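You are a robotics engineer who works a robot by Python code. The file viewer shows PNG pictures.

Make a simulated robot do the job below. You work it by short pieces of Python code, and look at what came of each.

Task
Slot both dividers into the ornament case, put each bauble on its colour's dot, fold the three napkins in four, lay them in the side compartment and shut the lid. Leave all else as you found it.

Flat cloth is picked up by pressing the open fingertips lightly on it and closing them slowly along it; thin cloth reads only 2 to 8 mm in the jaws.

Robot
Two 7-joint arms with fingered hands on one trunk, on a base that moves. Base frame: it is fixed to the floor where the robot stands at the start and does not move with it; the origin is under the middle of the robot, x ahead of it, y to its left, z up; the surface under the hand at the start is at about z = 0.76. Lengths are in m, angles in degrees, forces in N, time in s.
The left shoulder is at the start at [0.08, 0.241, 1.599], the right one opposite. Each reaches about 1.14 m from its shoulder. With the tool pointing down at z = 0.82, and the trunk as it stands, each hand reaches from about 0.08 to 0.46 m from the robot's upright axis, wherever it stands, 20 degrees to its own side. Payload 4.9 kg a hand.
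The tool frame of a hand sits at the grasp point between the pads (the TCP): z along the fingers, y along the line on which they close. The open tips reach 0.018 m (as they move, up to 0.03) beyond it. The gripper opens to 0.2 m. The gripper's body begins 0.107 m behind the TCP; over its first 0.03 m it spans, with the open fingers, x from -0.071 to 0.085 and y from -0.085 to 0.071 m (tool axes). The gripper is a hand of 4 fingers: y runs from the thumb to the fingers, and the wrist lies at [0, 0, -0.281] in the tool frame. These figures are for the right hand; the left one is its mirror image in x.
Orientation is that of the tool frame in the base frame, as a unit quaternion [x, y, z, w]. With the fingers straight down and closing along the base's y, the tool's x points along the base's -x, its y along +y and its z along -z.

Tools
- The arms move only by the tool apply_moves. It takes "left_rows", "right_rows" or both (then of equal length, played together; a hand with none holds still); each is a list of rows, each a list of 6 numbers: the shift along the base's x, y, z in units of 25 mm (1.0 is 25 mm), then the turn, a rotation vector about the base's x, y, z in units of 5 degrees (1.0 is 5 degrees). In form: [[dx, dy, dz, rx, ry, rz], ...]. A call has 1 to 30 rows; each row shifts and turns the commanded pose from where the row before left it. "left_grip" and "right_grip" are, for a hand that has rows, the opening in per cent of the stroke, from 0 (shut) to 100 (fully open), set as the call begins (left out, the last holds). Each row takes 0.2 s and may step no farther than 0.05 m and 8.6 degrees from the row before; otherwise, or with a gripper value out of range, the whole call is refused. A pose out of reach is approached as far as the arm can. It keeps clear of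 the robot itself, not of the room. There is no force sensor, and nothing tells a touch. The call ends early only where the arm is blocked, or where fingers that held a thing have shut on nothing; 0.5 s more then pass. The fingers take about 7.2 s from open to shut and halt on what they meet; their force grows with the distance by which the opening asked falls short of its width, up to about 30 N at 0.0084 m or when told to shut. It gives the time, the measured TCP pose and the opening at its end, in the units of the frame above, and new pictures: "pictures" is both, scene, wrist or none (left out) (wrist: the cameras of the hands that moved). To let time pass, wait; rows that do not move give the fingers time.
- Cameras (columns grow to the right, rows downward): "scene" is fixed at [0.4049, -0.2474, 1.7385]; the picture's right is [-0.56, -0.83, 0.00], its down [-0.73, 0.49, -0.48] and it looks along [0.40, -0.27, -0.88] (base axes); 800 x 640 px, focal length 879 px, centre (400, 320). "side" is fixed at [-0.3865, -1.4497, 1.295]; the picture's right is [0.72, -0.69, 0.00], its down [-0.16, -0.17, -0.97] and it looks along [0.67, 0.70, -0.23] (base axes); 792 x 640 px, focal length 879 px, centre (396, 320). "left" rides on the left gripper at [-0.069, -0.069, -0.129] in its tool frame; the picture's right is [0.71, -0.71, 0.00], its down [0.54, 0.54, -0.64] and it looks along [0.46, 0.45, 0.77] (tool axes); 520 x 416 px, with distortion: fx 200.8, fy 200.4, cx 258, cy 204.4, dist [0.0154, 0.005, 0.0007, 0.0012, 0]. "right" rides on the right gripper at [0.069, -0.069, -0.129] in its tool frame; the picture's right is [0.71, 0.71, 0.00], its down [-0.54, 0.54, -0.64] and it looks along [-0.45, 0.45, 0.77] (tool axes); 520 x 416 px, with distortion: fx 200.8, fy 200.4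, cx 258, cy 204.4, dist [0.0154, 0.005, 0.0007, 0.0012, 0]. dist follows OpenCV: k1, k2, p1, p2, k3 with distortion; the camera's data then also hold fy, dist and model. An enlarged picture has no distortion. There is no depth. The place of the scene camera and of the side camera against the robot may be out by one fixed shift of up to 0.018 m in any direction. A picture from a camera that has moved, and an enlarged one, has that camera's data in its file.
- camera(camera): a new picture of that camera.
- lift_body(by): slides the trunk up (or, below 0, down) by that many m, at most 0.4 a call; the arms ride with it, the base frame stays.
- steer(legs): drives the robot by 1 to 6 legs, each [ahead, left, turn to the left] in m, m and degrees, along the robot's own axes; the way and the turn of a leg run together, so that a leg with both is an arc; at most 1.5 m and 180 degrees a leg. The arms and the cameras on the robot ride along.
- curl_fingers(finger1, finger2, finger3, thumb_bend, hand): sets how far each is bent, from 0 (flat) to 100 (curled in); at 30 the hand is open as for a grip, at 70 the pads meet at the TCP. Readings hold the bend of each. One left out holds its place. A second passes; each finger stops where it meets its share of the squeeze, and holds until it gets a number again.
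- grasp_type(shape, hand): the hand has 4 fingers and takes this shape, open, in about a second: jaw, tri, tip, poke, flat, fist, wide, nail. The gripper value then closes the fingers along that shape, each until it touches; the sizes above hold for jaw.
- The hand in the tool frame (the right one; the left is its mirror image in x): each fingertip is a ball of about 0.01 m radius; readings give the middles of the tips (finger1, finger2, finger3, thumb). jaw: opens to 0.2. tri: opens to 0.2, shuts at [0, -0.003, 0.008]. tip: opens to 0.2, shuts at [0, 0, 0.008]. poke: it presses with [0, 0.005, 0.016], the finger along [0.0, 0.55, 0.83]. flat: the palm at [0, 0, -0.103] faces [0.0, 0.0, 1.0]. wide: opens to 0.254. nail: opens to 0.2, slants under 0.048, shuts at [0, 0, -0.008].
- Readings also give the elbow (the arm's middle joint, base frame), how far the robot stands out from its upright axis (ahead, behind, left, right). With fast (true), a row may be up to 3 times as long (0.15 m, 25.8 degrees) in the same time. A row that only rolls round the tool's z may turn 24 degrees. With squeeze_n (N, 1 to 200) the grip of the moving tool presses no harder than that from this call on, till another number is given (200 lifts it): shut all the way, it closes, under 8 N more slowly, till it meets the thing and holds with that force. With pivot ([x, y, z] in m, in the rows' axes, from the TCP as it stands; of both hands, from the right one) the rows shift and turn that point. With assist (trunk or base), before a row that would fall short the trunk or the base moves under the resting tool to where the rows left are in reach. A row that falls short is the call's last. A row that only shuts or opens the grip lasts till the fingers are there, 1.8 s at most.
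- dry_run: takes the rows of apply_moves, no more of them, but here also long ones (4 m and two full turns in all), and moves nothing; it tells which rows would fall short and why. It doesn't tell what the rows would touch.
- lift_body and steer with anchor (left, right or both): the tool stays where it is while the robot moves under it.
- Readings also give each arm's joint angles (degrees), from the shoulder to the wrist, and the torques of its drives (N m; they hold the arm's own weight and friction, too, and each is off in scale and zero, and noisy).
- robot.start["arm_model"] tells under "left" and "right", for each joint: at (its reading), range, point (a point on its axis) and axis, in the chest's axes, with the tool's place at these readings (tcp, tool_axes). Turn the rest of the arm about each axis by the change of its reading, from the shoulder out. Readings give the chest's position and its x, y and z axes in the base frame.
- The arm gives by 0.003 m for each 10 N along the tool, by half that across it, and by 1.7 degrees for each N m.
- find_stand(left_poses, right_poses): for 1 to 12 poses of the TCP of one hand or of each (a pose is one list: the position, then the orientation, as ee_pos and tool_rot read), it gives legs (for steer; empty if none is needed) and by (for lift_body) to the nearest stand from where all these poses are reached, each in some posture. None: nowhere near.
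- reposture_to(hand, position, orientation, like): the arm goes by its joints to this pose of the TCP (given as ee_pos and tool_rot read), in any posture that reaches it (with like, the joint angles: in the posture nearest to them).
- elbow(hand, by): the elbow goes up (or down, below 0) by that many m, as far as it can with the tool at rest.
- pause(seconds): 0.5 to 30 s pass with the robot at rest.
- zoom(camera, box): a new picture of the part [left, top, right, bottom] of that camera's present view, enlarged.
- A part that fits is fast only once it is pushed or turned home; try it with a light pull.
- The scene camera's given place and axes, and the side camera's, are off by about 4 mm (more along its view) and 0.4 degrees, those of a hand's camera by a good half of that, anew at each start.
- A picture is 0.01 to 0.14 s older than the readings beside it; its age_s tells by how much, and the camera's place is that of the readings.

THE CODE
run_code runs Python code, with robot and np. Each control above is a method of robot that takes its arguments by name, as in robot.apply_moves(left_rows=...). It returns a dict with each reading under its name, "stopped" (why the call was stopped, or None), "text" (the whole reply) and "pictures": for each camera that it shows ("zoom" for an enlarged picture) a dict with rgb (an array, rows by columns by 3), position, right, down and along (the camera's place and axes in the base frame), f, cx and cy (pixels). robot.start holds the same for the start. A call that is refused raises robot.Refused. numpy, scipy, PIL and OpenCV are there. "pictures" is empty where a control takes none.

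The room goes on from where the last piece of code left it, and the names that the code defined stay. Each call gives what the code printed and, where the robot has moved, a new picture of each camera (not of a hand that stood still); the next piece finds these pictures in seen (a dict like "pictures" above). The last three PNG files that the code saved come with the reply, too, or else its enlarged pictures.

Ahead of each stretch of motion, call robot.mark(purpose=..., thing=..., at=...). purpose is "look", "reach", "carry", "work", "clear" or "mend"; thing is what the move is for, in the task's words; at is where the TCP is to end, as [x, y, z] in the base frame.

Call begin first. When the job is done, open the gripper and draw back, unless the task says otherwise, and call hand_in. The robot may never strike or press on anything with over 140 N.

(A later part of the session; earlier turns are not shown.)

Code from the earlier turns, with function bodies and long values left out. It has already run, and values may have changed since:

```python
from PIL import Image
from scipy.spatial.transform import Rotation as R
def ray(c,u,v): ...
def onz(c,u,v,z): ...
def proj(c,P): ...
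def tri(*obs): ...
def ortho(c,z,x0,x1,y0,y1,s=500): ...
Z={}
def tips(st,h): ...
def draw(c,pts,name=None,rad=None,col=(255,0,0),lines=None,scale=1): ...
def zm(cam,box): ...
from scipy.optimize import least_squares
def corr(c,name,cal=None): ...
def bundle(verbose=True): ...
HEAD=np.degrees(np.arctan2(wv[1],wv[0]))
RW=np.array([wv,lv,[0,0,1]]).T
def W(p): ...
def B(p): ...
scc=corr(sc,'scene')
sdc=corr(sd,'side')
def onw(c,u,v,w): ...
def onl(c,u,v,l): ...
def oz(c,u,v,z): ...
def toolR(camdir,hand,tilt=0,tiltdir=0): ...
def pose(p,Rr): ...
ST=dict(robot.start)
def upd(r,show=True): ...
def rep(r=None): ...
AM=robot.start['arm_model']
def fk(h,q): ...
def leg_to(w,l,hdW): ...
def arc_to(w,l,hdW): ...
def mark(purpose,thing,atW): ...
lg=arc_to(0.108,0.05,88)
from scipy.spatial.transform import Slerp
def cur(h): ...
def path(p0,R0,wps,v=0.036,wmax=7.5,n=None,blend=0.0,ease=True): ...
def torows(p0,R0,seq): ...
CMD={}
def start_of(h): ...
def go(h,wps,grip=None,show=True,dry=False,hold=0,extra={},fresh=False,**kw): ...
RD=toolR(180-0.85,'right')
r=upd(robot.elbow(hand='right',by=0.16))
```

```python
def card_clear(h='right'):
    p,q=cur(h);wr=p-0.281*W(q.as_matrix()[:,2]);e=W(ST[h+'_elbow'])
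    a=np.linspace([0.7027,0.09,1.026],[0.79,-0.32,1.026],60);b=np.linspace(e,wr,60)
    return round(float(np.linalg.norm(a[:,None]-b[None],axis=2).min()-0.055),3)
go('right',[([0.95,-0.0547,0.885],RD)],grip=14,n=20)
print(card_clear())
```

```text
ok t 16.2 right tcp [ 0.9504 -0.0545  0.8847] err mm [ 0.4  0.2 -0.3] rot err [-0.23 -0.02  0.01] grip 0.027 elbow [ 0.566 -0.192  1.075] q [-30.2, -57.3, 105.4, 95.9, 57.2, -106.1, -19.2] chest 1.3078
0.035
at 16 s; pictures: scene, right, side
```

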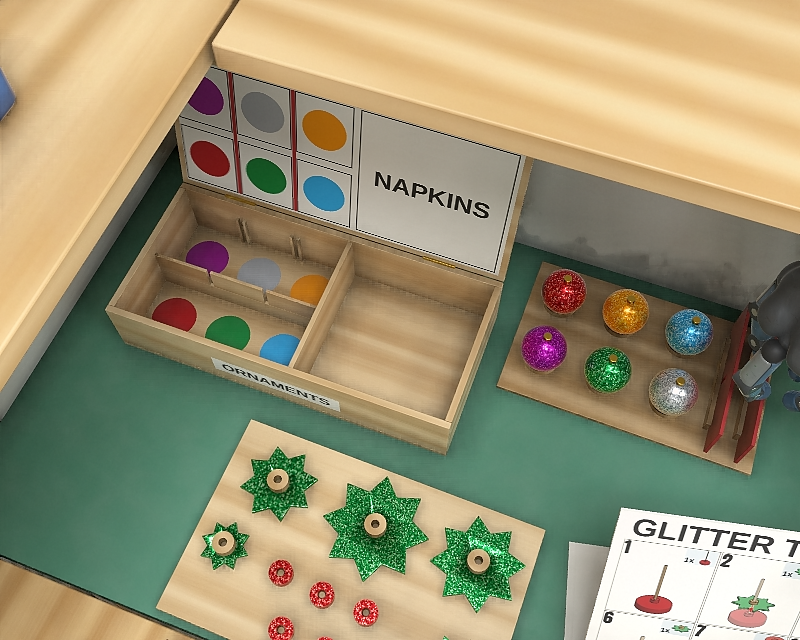

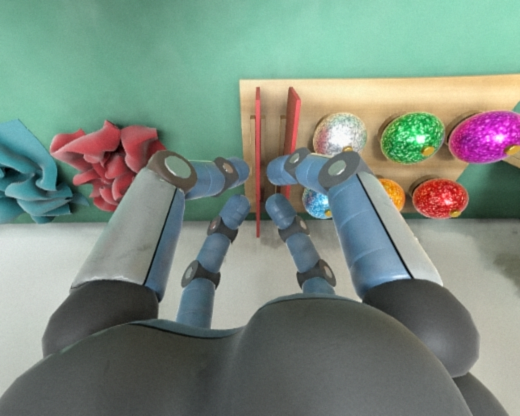

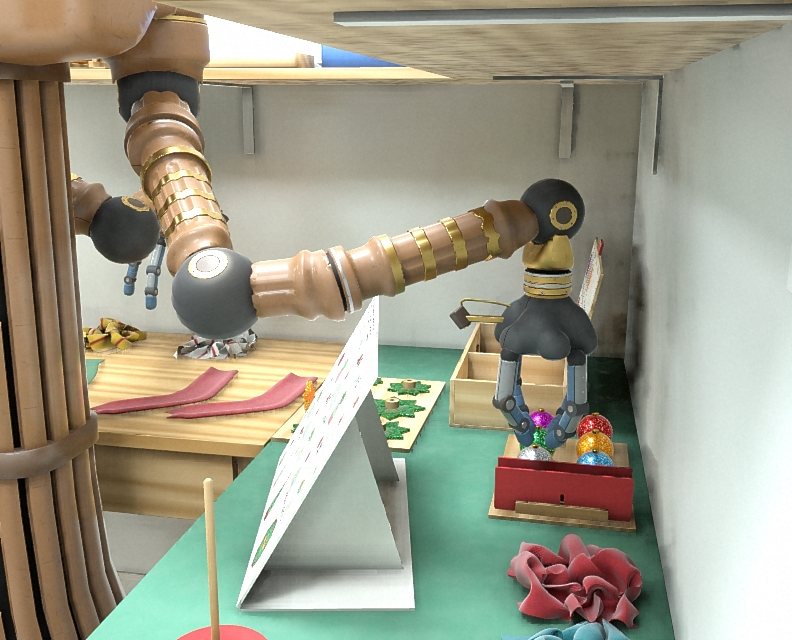

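```python
def fresh_state():
    r=robot.camera(camera='side');print(r.keys())
fresh_state()
print(ST['right_bend'],ST['right_fingertips'])
def cz(cam,box,name=None):
    c=corr(zm(cam,box),cam)
    return c
def around(cam,pW,half):
    "enlarged picture about a W point, half-size in m"
    if cam in('scene','side'): c=scc if cam=='scene' else sdc
    else: c=corr(robot.camera(camera=cam)['pictures'][cam],cam)
    P=B(pW);uv=proj(c,P);dep=(P-c['position'])@c['along'];r=half*c['f']/dep
    H,Wd=c['rgb'].shape[:2]
    r=max(r,8)
    box=[max(0,uv[0]-r*1.25),max(0,uv[1]-r),min(Wd,uv[0]+r*1.25),min(H,uv[1]+r)]
    return cz(cam,box)
Z['h1']=around('side',[0.95,-0.055,0.93],0.1);draw(Z['h1'],tips(ST,'right'),'a.png',0.01)
Z['h2']=cz('right',[200,70,330,250]);draw(Z['h2'],tips(ST,'right'),'b.png',0.01,lines=[[B([0.8933,-0.0539,.8267]),B([1.0707,-0.0565,.8267])],[B([0.8937,-0.0189,.8267]),B([1.0707,-0.0215,.8267])]],col=(255,255,0),scale=2)
Z['h3']=cz('scene',[500,250,760,458]);Image.fromarray(Z['h3']['rgb']).save('c.png')
```

```text
dict_keys(['stopped', 'text', 'taken', 'pictures'])
[65.0, 65.0, 65.0, 65.0] [[0.024, 0.0003, 0.0084], [0.0, 0.0239, 0.0078], [-0.0235, 0.0, 0.008], [0.0002, -0.0237, 0.0091]]
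at 16 s; pictures: a.png, b.png, c.png
```

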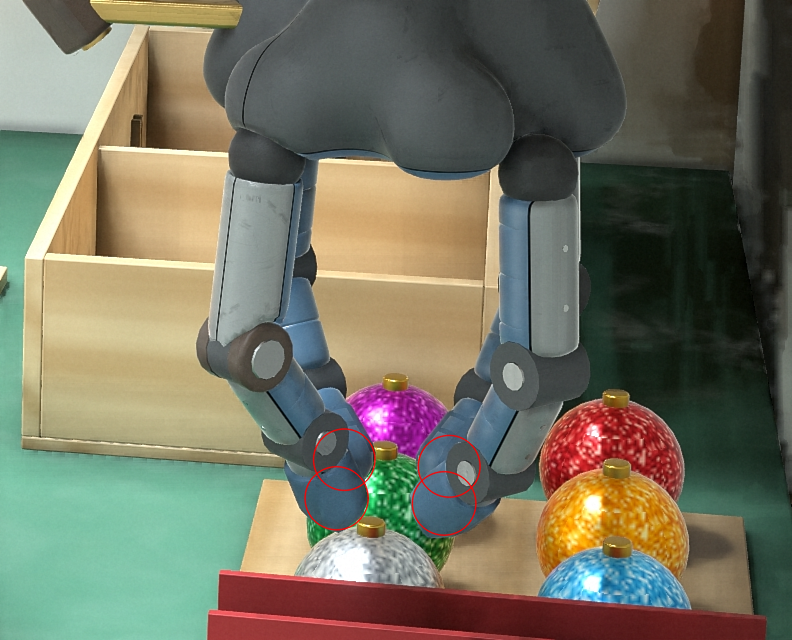

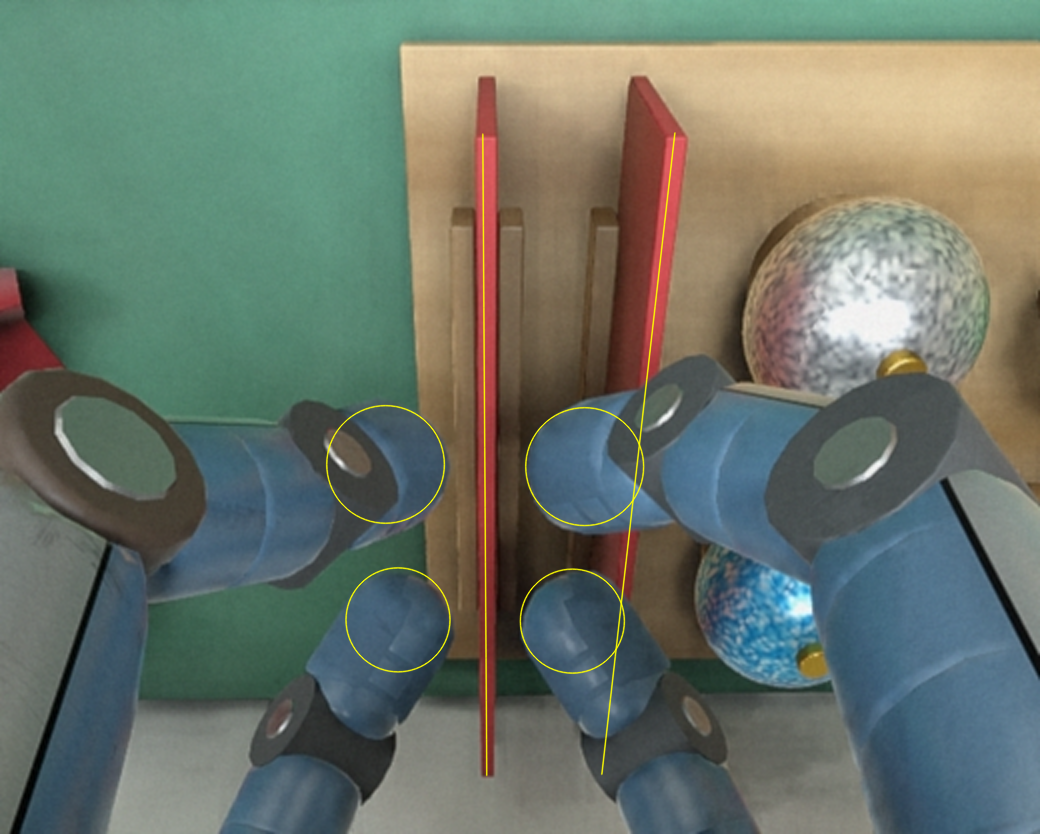

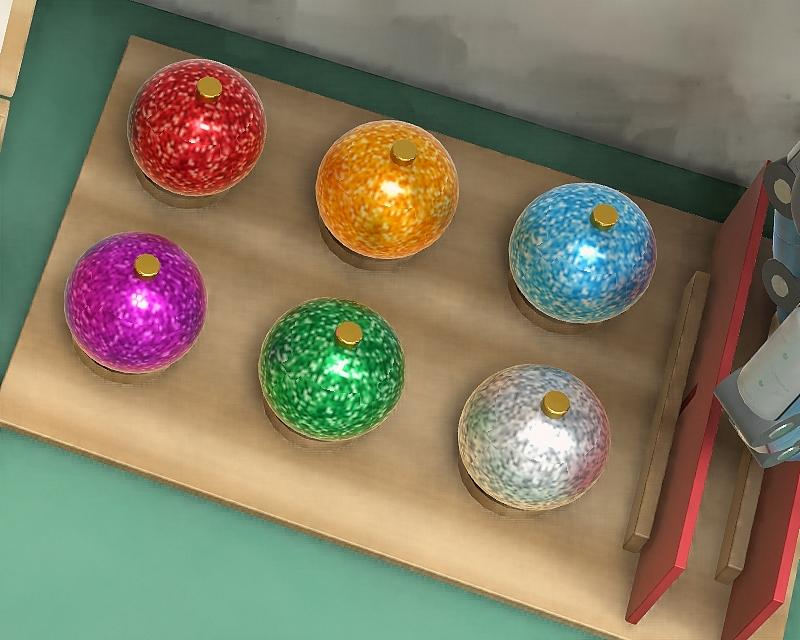

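```python
r=upd(robot.lift_body(by=0.085,anchor='both'));CMD.clear()
print(card_clear())
mark('reach','divider',[0.942,-0.0545,0.828])
go('right',[([0.942,-0.0545,0.85],RD),([0.942,-0.0545,0.828],None)],grip=11,v=0.014,blend=0.5)
print(card_clear(),ST['right_fingertips'])
Z['h2']=cz('right',[200,70,330,250]);draw(Z['h2'],tips(ST,'right'),'b.png',0.01,col=(255,255,0),scale=2)
Z['h1']=around('side',[0.96,-0.055,0.83],0.08);draw(Z['h1'],tips(ST,'right'),'a.png',0.01);
```

```text
t 18.0 base W [0.106 0.054] hd 88.0 chest z 1.3936
left tcp [0.1662 0.5461 0.9136] grip 0.2 elbow [0.243 0.142 1.148] q [-94.2, 57.0, 94.0, 113.8, -57.9, -99.8, 71.9]
right tcp [ 0.9505 -0.0544  0.8842] grip 0.027 elbow [ 0.55  -0.173  1.125] q [-29.3, -52.0, 101.4, 91.0, 51.5, -99.2, -22.9]
0.063
ok t 20.1 right tcp [ 0.9415 -0.055   0.8299] err mm [-0.5 -0.5  1.9] rot err [ 0.02 -0.23  0.01] grip 0.0215 elbow [ 0.537 -0.164  1.106] q [-27.8, -49.2, 97.9, 88.4, 48.6, -94.5, -24.5] chest 1.3935
0.028 [[0.0204, 0.001, 0.0083], [-0.0003, 0.0199, 0.008], [-0.0205, 0.0, 0.0078], [0.0003, -0.0202, 0.0085]]
at 20 s; pictures: scene, right, side, b.png, a.png
```

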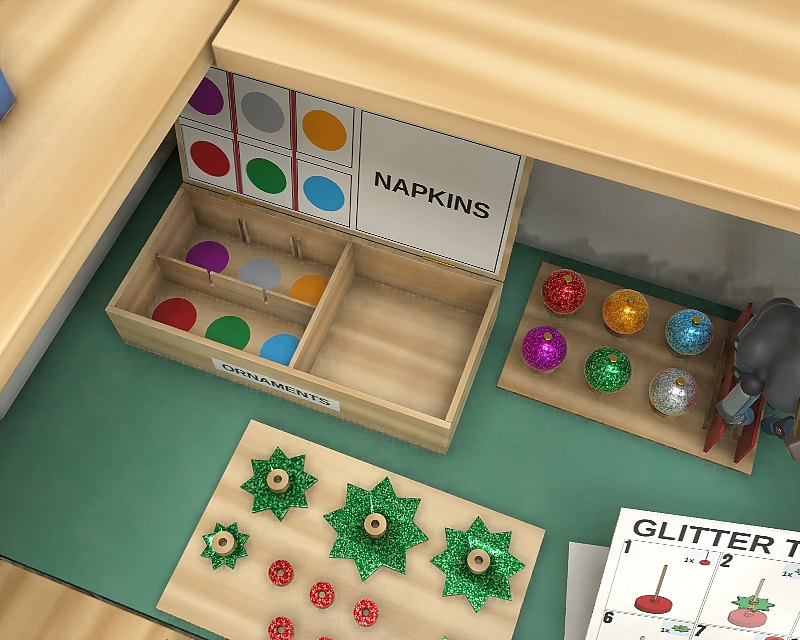

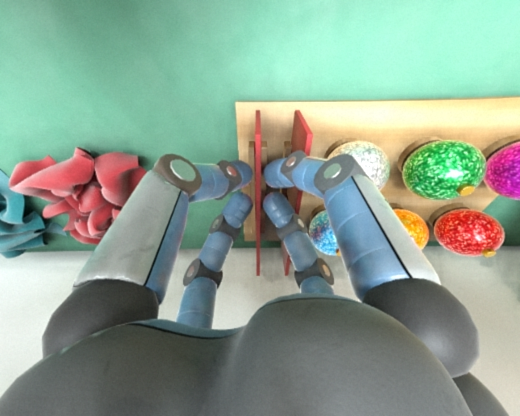

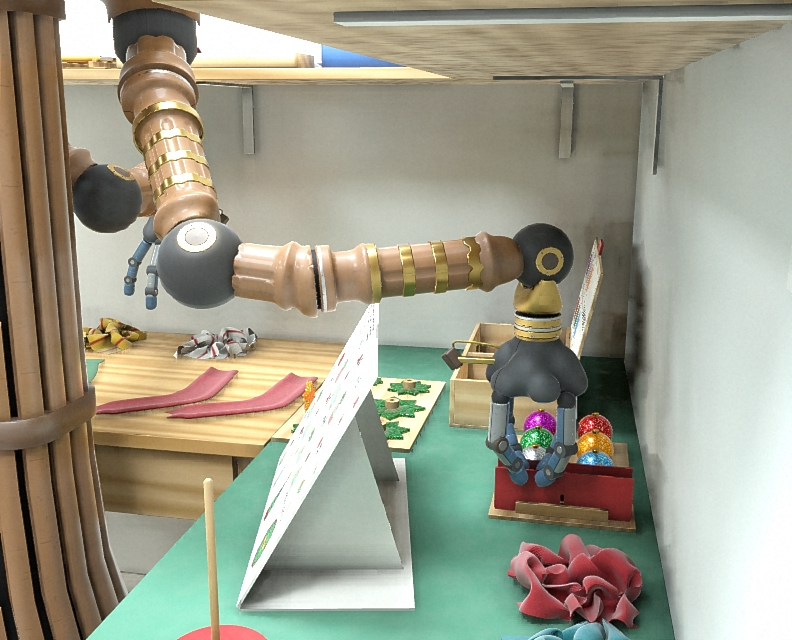

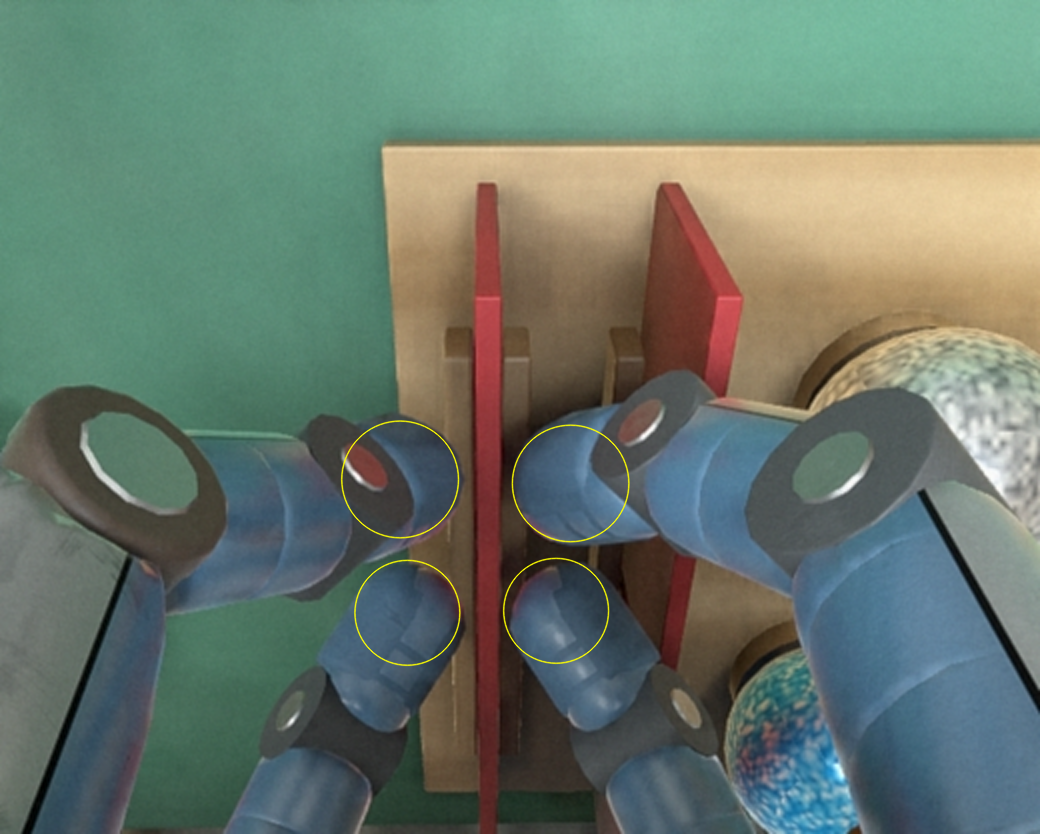

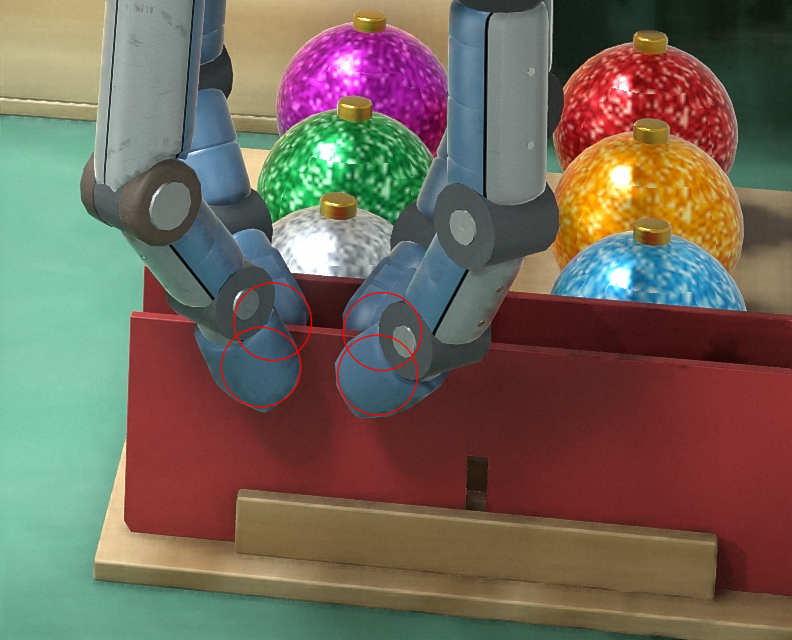

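```python
def grip(h,val,n=1,**kw):
    r=upd(robot.apply_moves(**{h+'_rows':[[0]*6]*n,h+'_grip':float(val)},**kw),False)
    print(r['stopped'],'t',ST['time'],'tcp',cur(h)[0],'grip',ST[h+'_grip_width'],ST[h+'_bend'],ST[h+'_fingertips']);return r
grip('right',0)
Z['h2']=cz('right',[200,70,330,250]);draw(Z['h2'],tips(ST,'right'),'b.png',0.01,col=(255,255,0),scale=2)
Z['h1']=around('side',[0.96,-0.055,0.83],0.08);draw(Z['h1'],tips(ST,'right'),'a.png',0.01);
```

```text
None t 21.6 tcp [ 0.9412 -0.0544  0.8298] grip 0.0073 [70.0, 70.0, 71.0, 69.0] [[0.0117, 0.0018, 0.0058], [0.0022, 0.012, 0.0077], [-0.0105, 0.0005, 0.0064], [-0.0001, -0.0103, 0.0076]]
at 22 s; pictures: scene, right, side, b.png, a.png
```

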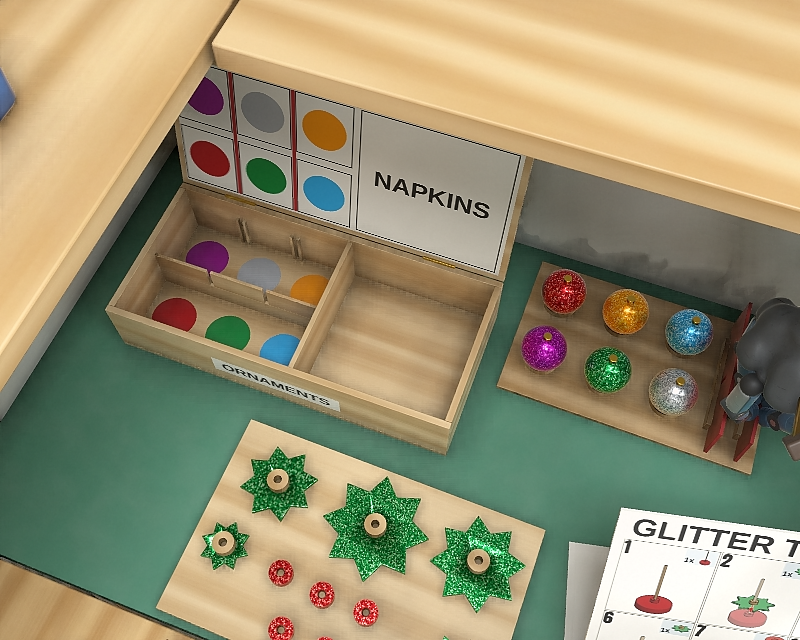

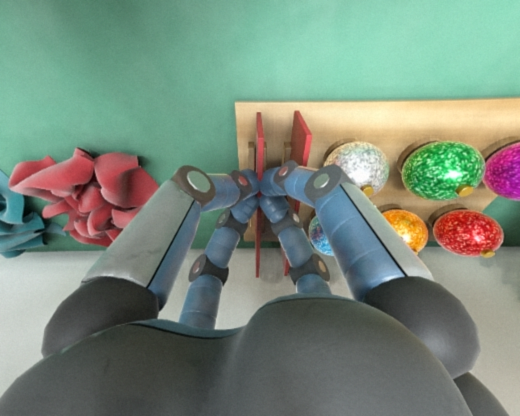

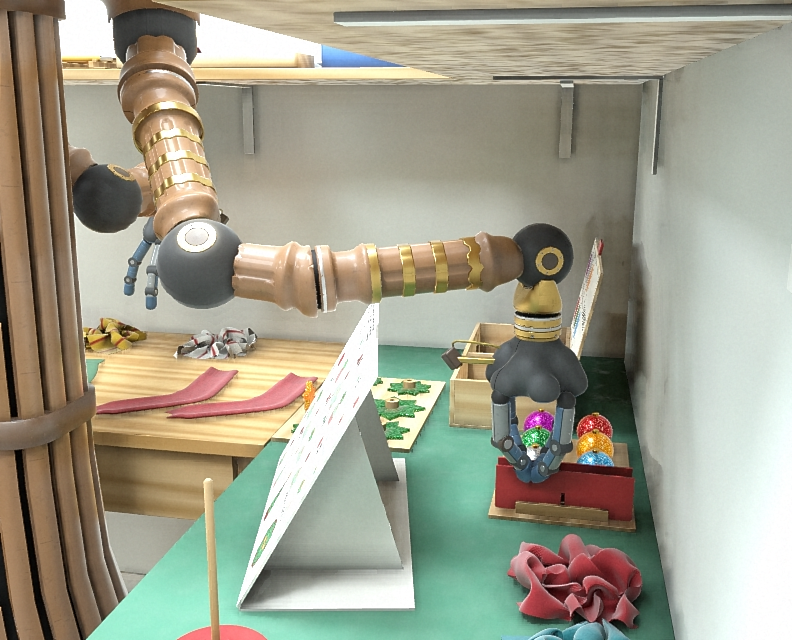

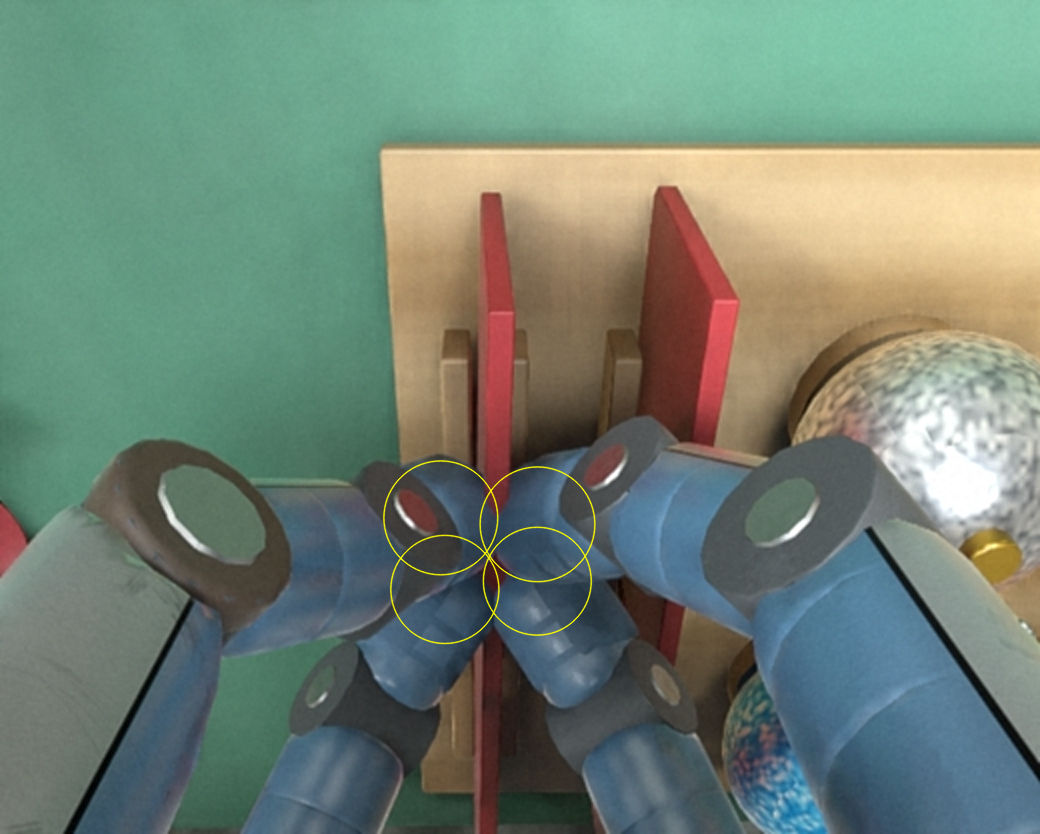

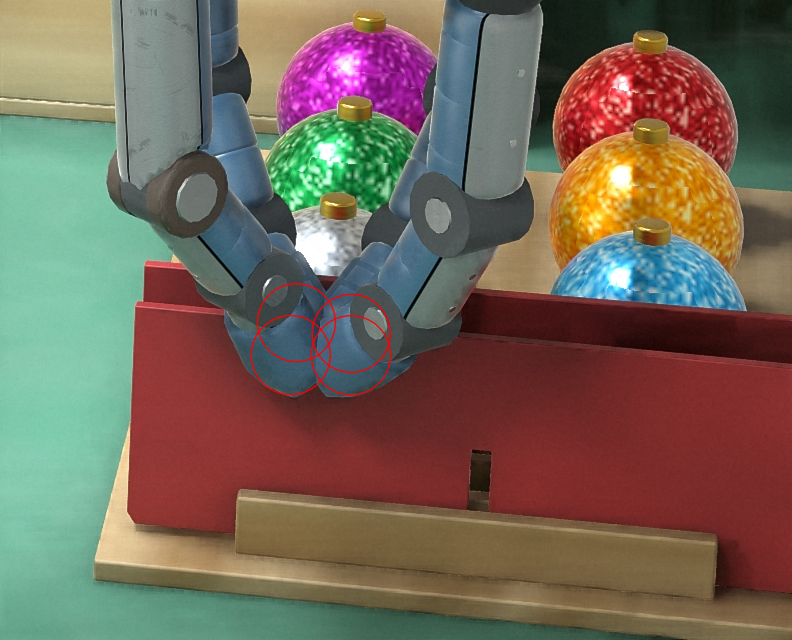

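```python
mark('carry','divider',[0.847,0.599,0.83])
go('right',[([0.9415,-0.0545,0.855],RD),([0.9415,-0.0545,0.93],None)],v=0.018)
print(ST['right_fingertips'])
Z['h2']=cz('right',[190,90,330,300]);draw(Z['h2'],tips(ST,'right'),'b.png',0.01,col=(255,255,0),scale=2)
Z['h1']=around('side',[0.98,-0.055,0.90],0.085);draw(Z['h1'],tips(ST,'right'),'a.png',0.01);
```

```text
ok t 23.4 right tcp [ 0.9406 -0.0545  0.9318] err mm [-0.9 -0.   1.8] rot err [ 0.02 -0.23  0.01] grip 0.0073 elbow [ 0.549 -0.185  1.138] q [-28.3, -53.9, 103.3, 95.9, 54.0, -103.8, -20.7] chest 1.3934
[[0.0117, 0.0018, 0.0058], [0.0008, 0.0118, 0.0072], [-0.01, -0.001, 0.0064], [-0.0001, -0.0103, 0.0076]]
at 23 s; pictures: scene, right, side, b.png, a.png
```

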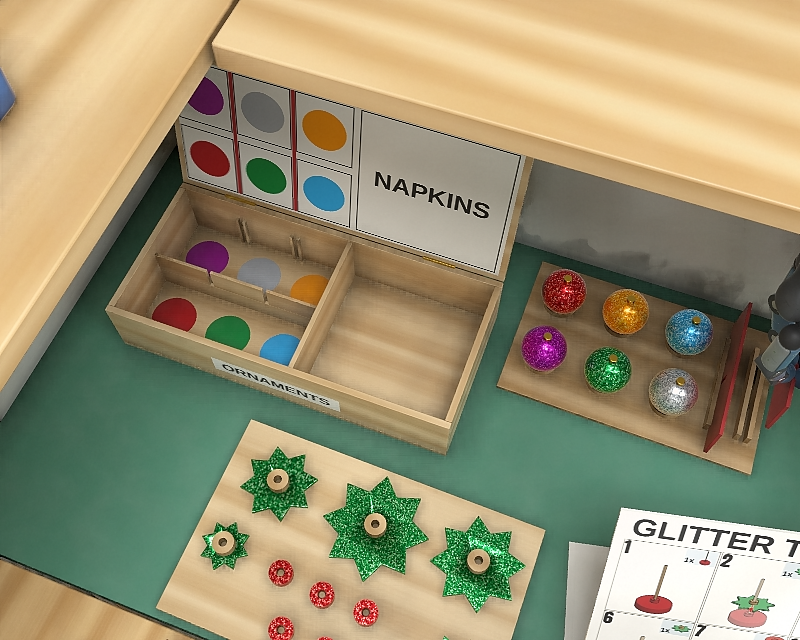

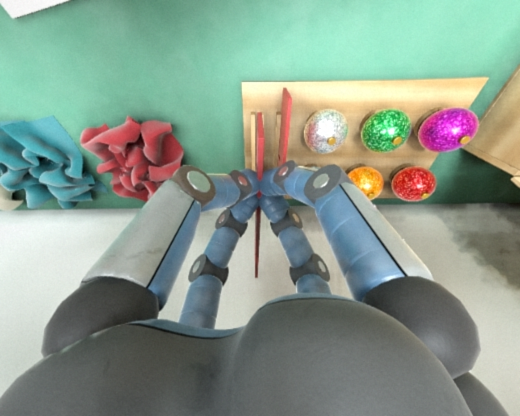

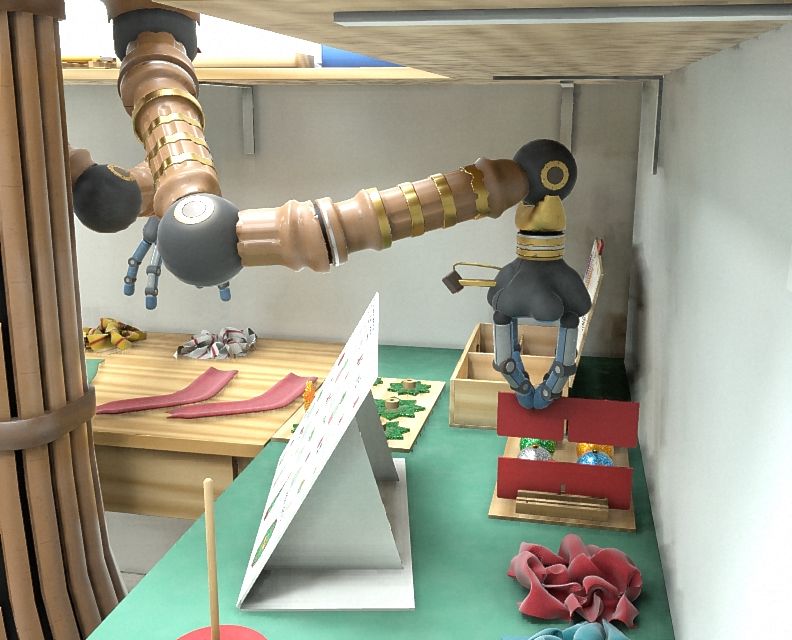

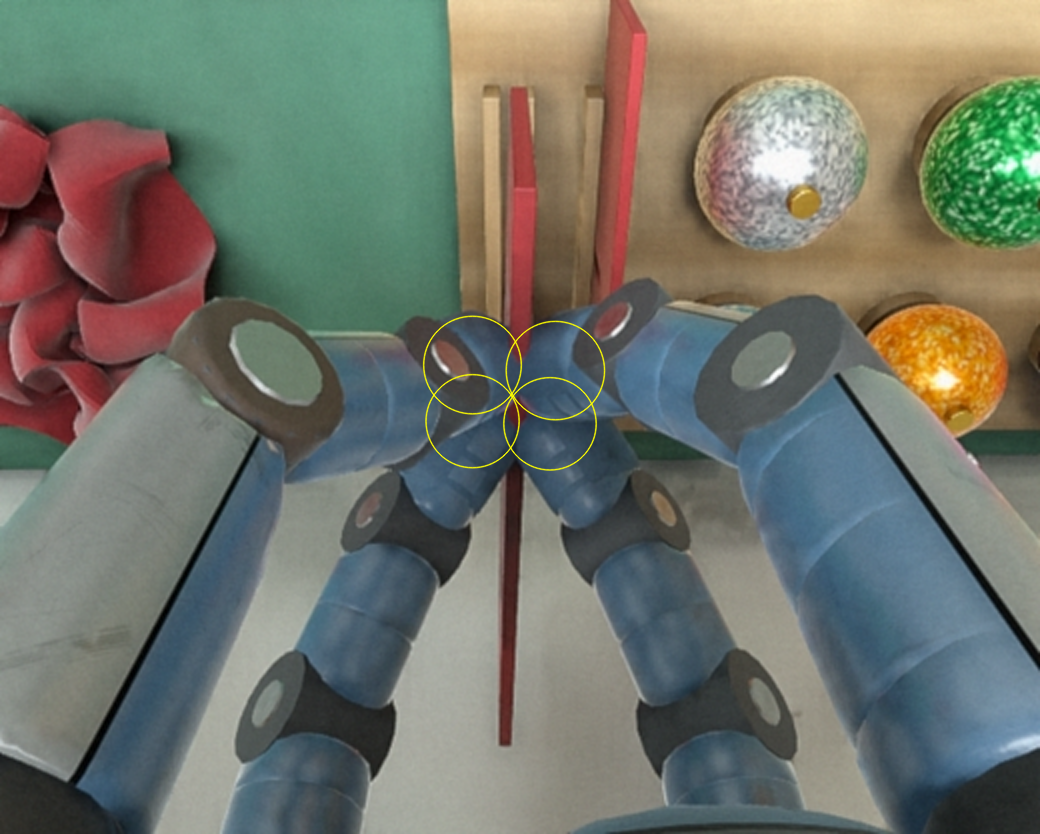

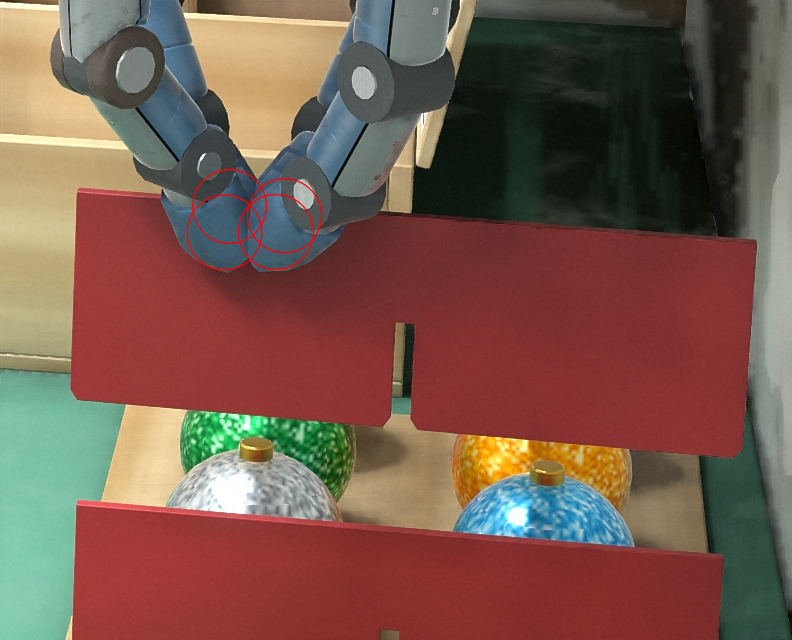

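```python
def fit_div(obs,p0,verbose=True,L=0.1772):
    "obs: (cam, model point (x along w, y along l, z up; origin at the top middle), u, v)"
    def res(x):
        Rr=R.from_rotvec(x[3:6]).as_matrix();r=[]
        for c,m,u,v,s in obs:
            m=np.array(m,float)*[1,1,1];r.append((proj(c,B(x[:3]+Rr@m))-[u,v])/s)
        return np.concatenate(r)
    s=least_squares(res,np.r_[p0,0,0,0],x_scale=0.01)
    if verbose: print('div top middle',s.x[:3],'roll,pitch,yaw',np.degrees(s.x[3:]).round(2),'res',res(s.x).round(1))
    return s.x[:3],R.from_rotvec(s.x[3:6])
hl=0.0886
a,b=Z['h1'],Z['h2']
obs=[(a,(-hl,-.002,0),78,193,1.5),(a,(hl,-.002,0),756,242,1.5),(a,(-.0027,-.002,-.03),395,322,1.5),(a,(.0027,-.002,-.03),414,324,1.5),(a,(-hl,-.002,-.057),71,392,2),(a,(hl,-.002,-.057),742,447,2),
 (b,(-hl,0,0),525/2,190/2,0.5),(b,(-hl,0,-.057),519/2,88/2,0.5),(b,(hl,0,0),505/2,745/2,0.5)]
dp,dR=fit_div(obs,[0.982,-0.055,0.93])
p,q=cur('right');qW=R.from_matrix(RW.T)*q
INH=(qW.inv().apply(dp-p),qW.inv()*dR);print(INH[0])
def tcp_for(dpos,drot=R.identity()):
    qW=drot*INH[1].inv();return np.array(dpos)-qW.apply(INH[0]),R.from_matrix(RW)*qW
tp,tq=tcp_for([0.887,0.599,0.826]);print(tp,np.degrees(W((tq*q.inv()).as_rotvec())))
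```

```text
div top middle [ 0.9826 -0.0545  0.9302] roll,pitch,yaw [-0.48  0.06 -2.37] res [ 1.3 -1.8  1.   0.7  1.2  0.2  2.2  0.   1.1 -1.4  0.3  0.8 -0.3 -2.  -0.1 -1.4  0.3  1. ]
[-0.0292  0.0302  0.0017]
[0.845  0.5972 0.8275] [ 0.4847 -0.0592  2.3696]
at 23 s; pictures: none, as the robot has not moved
```

```python
CMD.clear()
tp,tq=tcp_for([0.887,0.5992,0.912])
wps=[([0.89,0.07,0.938],None),([0.843,0.2,0.935],tq),([0.843,0.52,0.93],None),(tp,None)]
go('right',wps,dry=True,v=0.034,blend=1.5)
go('right',wps,v=0.034,blend=1.5)
print(ST['right_fingertips'])
Z['h2']=cz('right',[190,90,330,300]);draw(Z['h2'],[],'b.png',scale=2)
Z['h1']=around('side',[0.887,0.6,0.87],0.09);draw(Z['h1'],[],'a.png');
Z['h3']=around('scene',[0.887,0.6,0.85],0.11);draw(Z['h3'],[],'c.png');
```

```text
21 every row is in reach
right fingertips at the last pose, as now bent (base frame): [[0.977, -0.338, 0.908], [0.986, -0.351, 0.907], [0.971, -0.36, 0.908], [0.964, -0.348, 0.907]]
ok t 28.2 right tcp [0.8453 0.5977 0.9136] err mm [0.2 0.3 0.1] rot err [-0.29  0.3  -0.09] grip 0.0077 elbow [0.726 0.197 1.159] q [-96.7, -56.9, 106.4, 81.4, 54.3, -98.3, 32.1] chest 1.3938
[[0.0119, 0.0006, 0.0065], [0.0008, 0.0118, 0.0072], [-0.01, -0.001, 0.0064], [-0.0001, -0.0103, 0.0076]]
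at 28 s; pictures: scene, right, side, b.png, a.png, c.png
```

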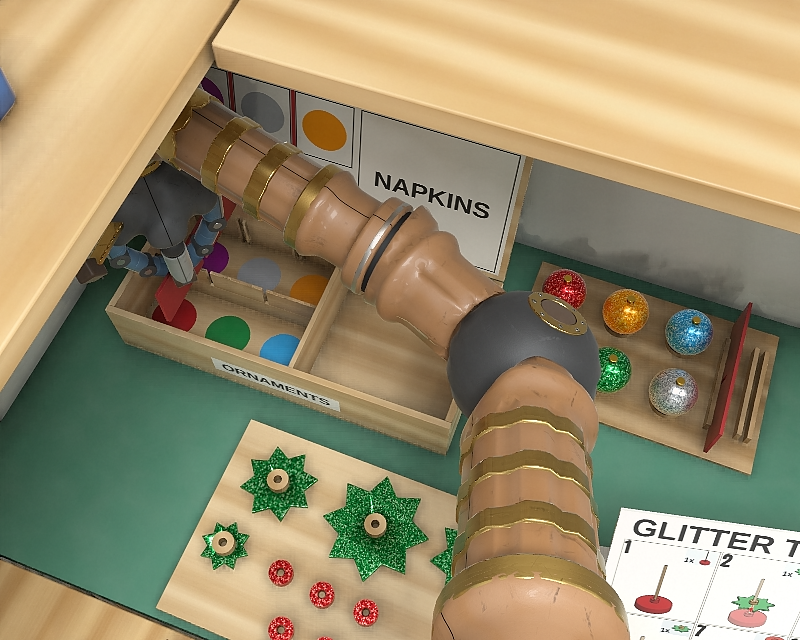

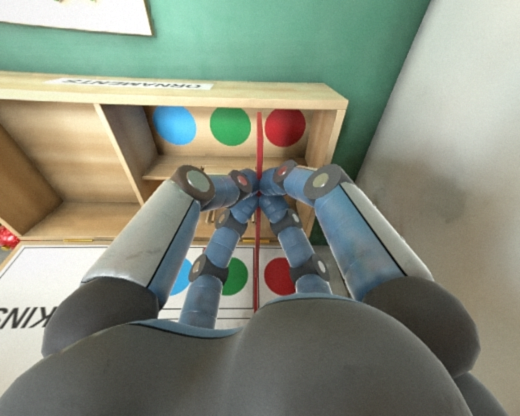

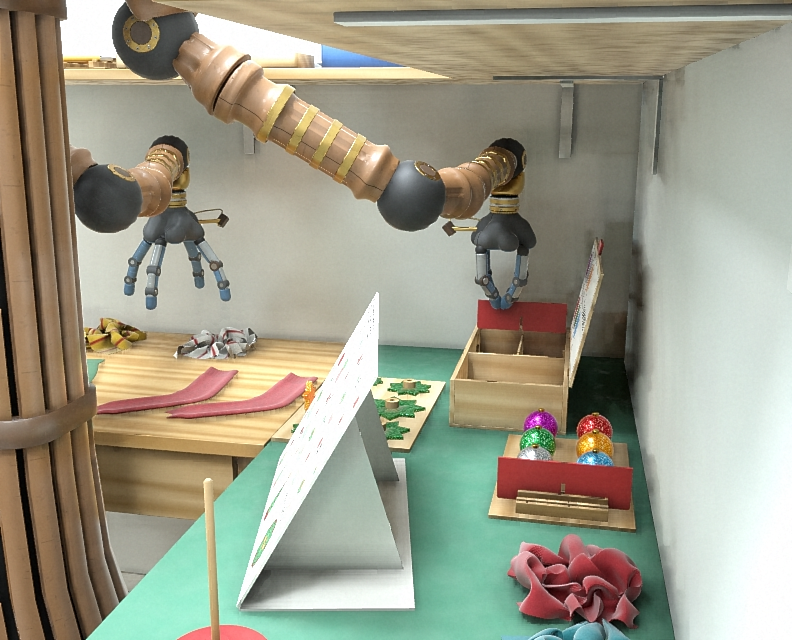

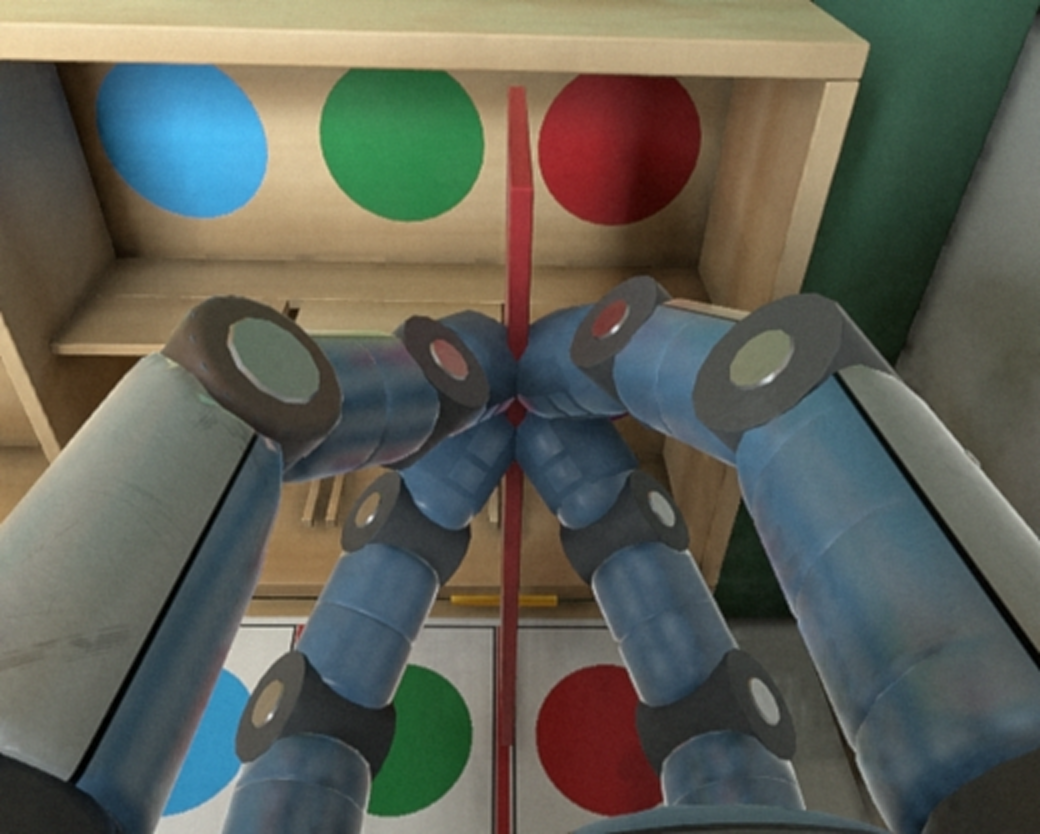

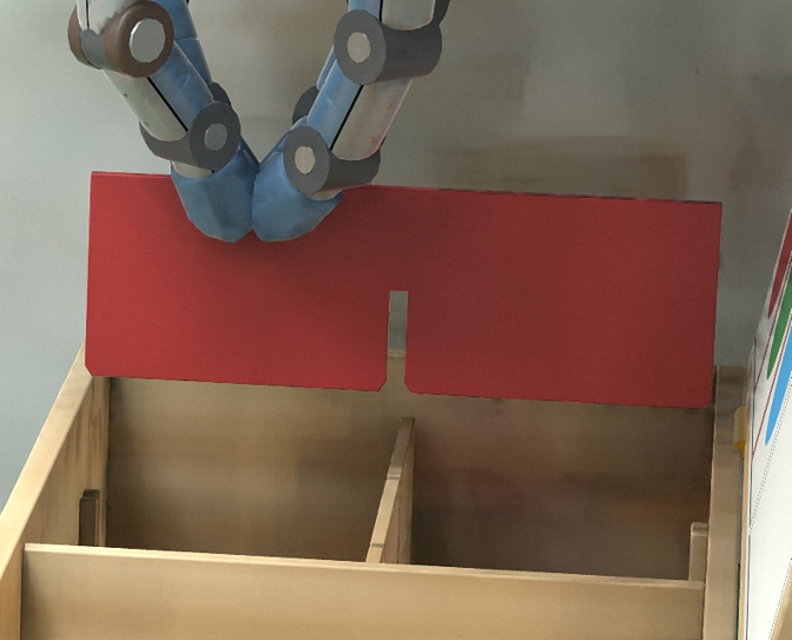

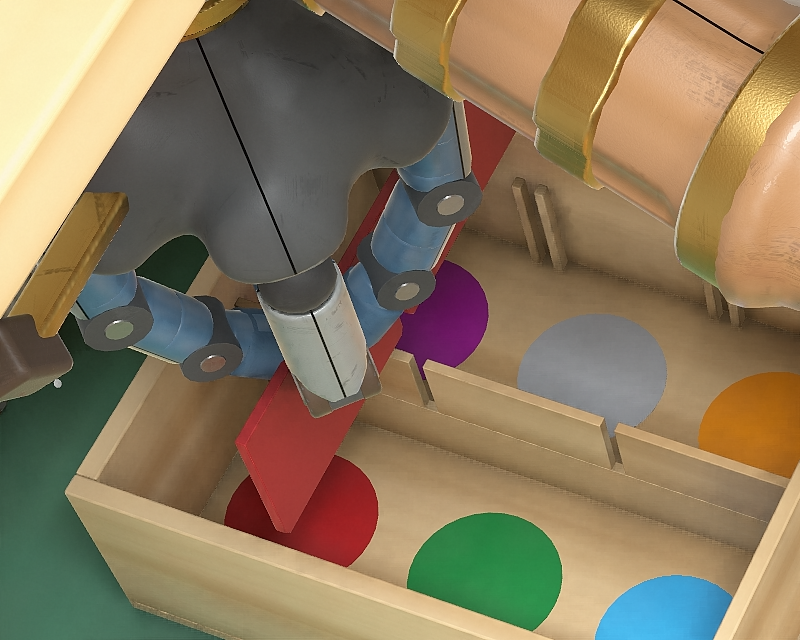

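```python
a,b,c=Z['h1'],Z['h2'],Z['h3']
obs=[(a,(-hl,-.002,0),92,175,1.5),(a,(hl,-.002,0),722,205,1.5),(a,(-.0027,-.002,-.03),390,291,1.5),(a,(.0027,-.002,-.03),408,292,1.5),(a,(-hl,-.002,-.057),85,365,2),(a,(hl,-.002,-.057),713,398,2),
 (b,(-hl,0,0),521.5/2,189/2,0.5),(b,(-hl,0,-.057),517/2,87/2,0.5),(b,(hl,0,0),506/2,745/2,0.5),(c,(-hl,0,0),241,442,1.5)]
dp,dR=fit_div(obs,[0.887,0.6,0.912])
print('wrist: notch2',onw(b,291/2,302/2,0.8845),'notch1 right edge',onw(b,503/2,303/2,0.8845))
print('wrist: ribs',[onw(b,u/2,v/2,0.974) for u,v in[(307,523),(330,521),(494,523)]])
print('wrist: dots',oz(b,402/2,143/2,.766),oz(b,620/2,148/2,.766),'FLT',oz(b,869/2,43/2,.8442),'inner',oz(b,826/2,80/2,.8442))
print('lid line',onw(b,504/2,800/2,1.02))
print('side: long divider at notch1',onl(a,396,448,0.6022),onl(a,388,478,.5963), 'inner front',onl(a,25,546,0.447),'inner back',onl(a,703,584,0.447), 'far corners',onl(a,715,368,.671))
def divlines(dp,dR):
    o=[(-hl,0),(hl,0),(hl,-.057),(hl-.003,-.06),(.0057,-.06),(.0027,-.057),(.0027,-.03),(-.0027,-.03),(-.0027,-.057),(-.0057,-.06),(-hl+.003,-.06),(-hl,-.057),(-hl,0)]
    return [[B(dp+dR.apply([x,y,z])) for x,z in o] for y in(-.002,.002)]
for n,cam,s in(('a',a,1),('b',b,2),('c',c,1)):
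    draw(cam,[],n+'.png',lines=divlines(dp,dR)+divlines(np.array([0.887,0.599,0.826]),R.identity()),col=(255,255,0),scale=s)
```

```text
div top middle [0.8874 0.5993 0.9112] roll,pitch,yaw [0.04 0.28 0.21] res [ 1.6 -1.2  0.2 -0.9  1.  -0.4  1.7 -0.4  1.7  0.4 -0.7  0.8 -0.6 -1.9 -0.  -0.5 -0.2 -1.  -0.7 -1.9]
wrist: notch2 [0.8845 0.5247 0.7999] notch1 right edge [0.8845 0.5972 0.7982]
wrist: ribs [array([0.974 , 0.5207, 0.8169]), array([0.974 , 0.5296, 0.8156]), array([0.974 , 0.595 , 0.8157])]
wrist: dots [0.8418 0.5621 0.766 ] [0.8419 0.6366 0.766 ] FLT [0.7903 0.6792 0.8442] inner [0.7984 0.6715 0.8442]
lid line [1.02   0.5998 0.9066]
side: long divider at notch1 [0.8872 0.6022 0.8335] [0.8856 0.5963 0.826 ] inner front [0.798  0.447  0.8415] inner back [0.9758 0.447  0.8415] far corners [0.9763 0.671  0.8452]
at 28 s; pictures: a.png, b.png, c.png
```

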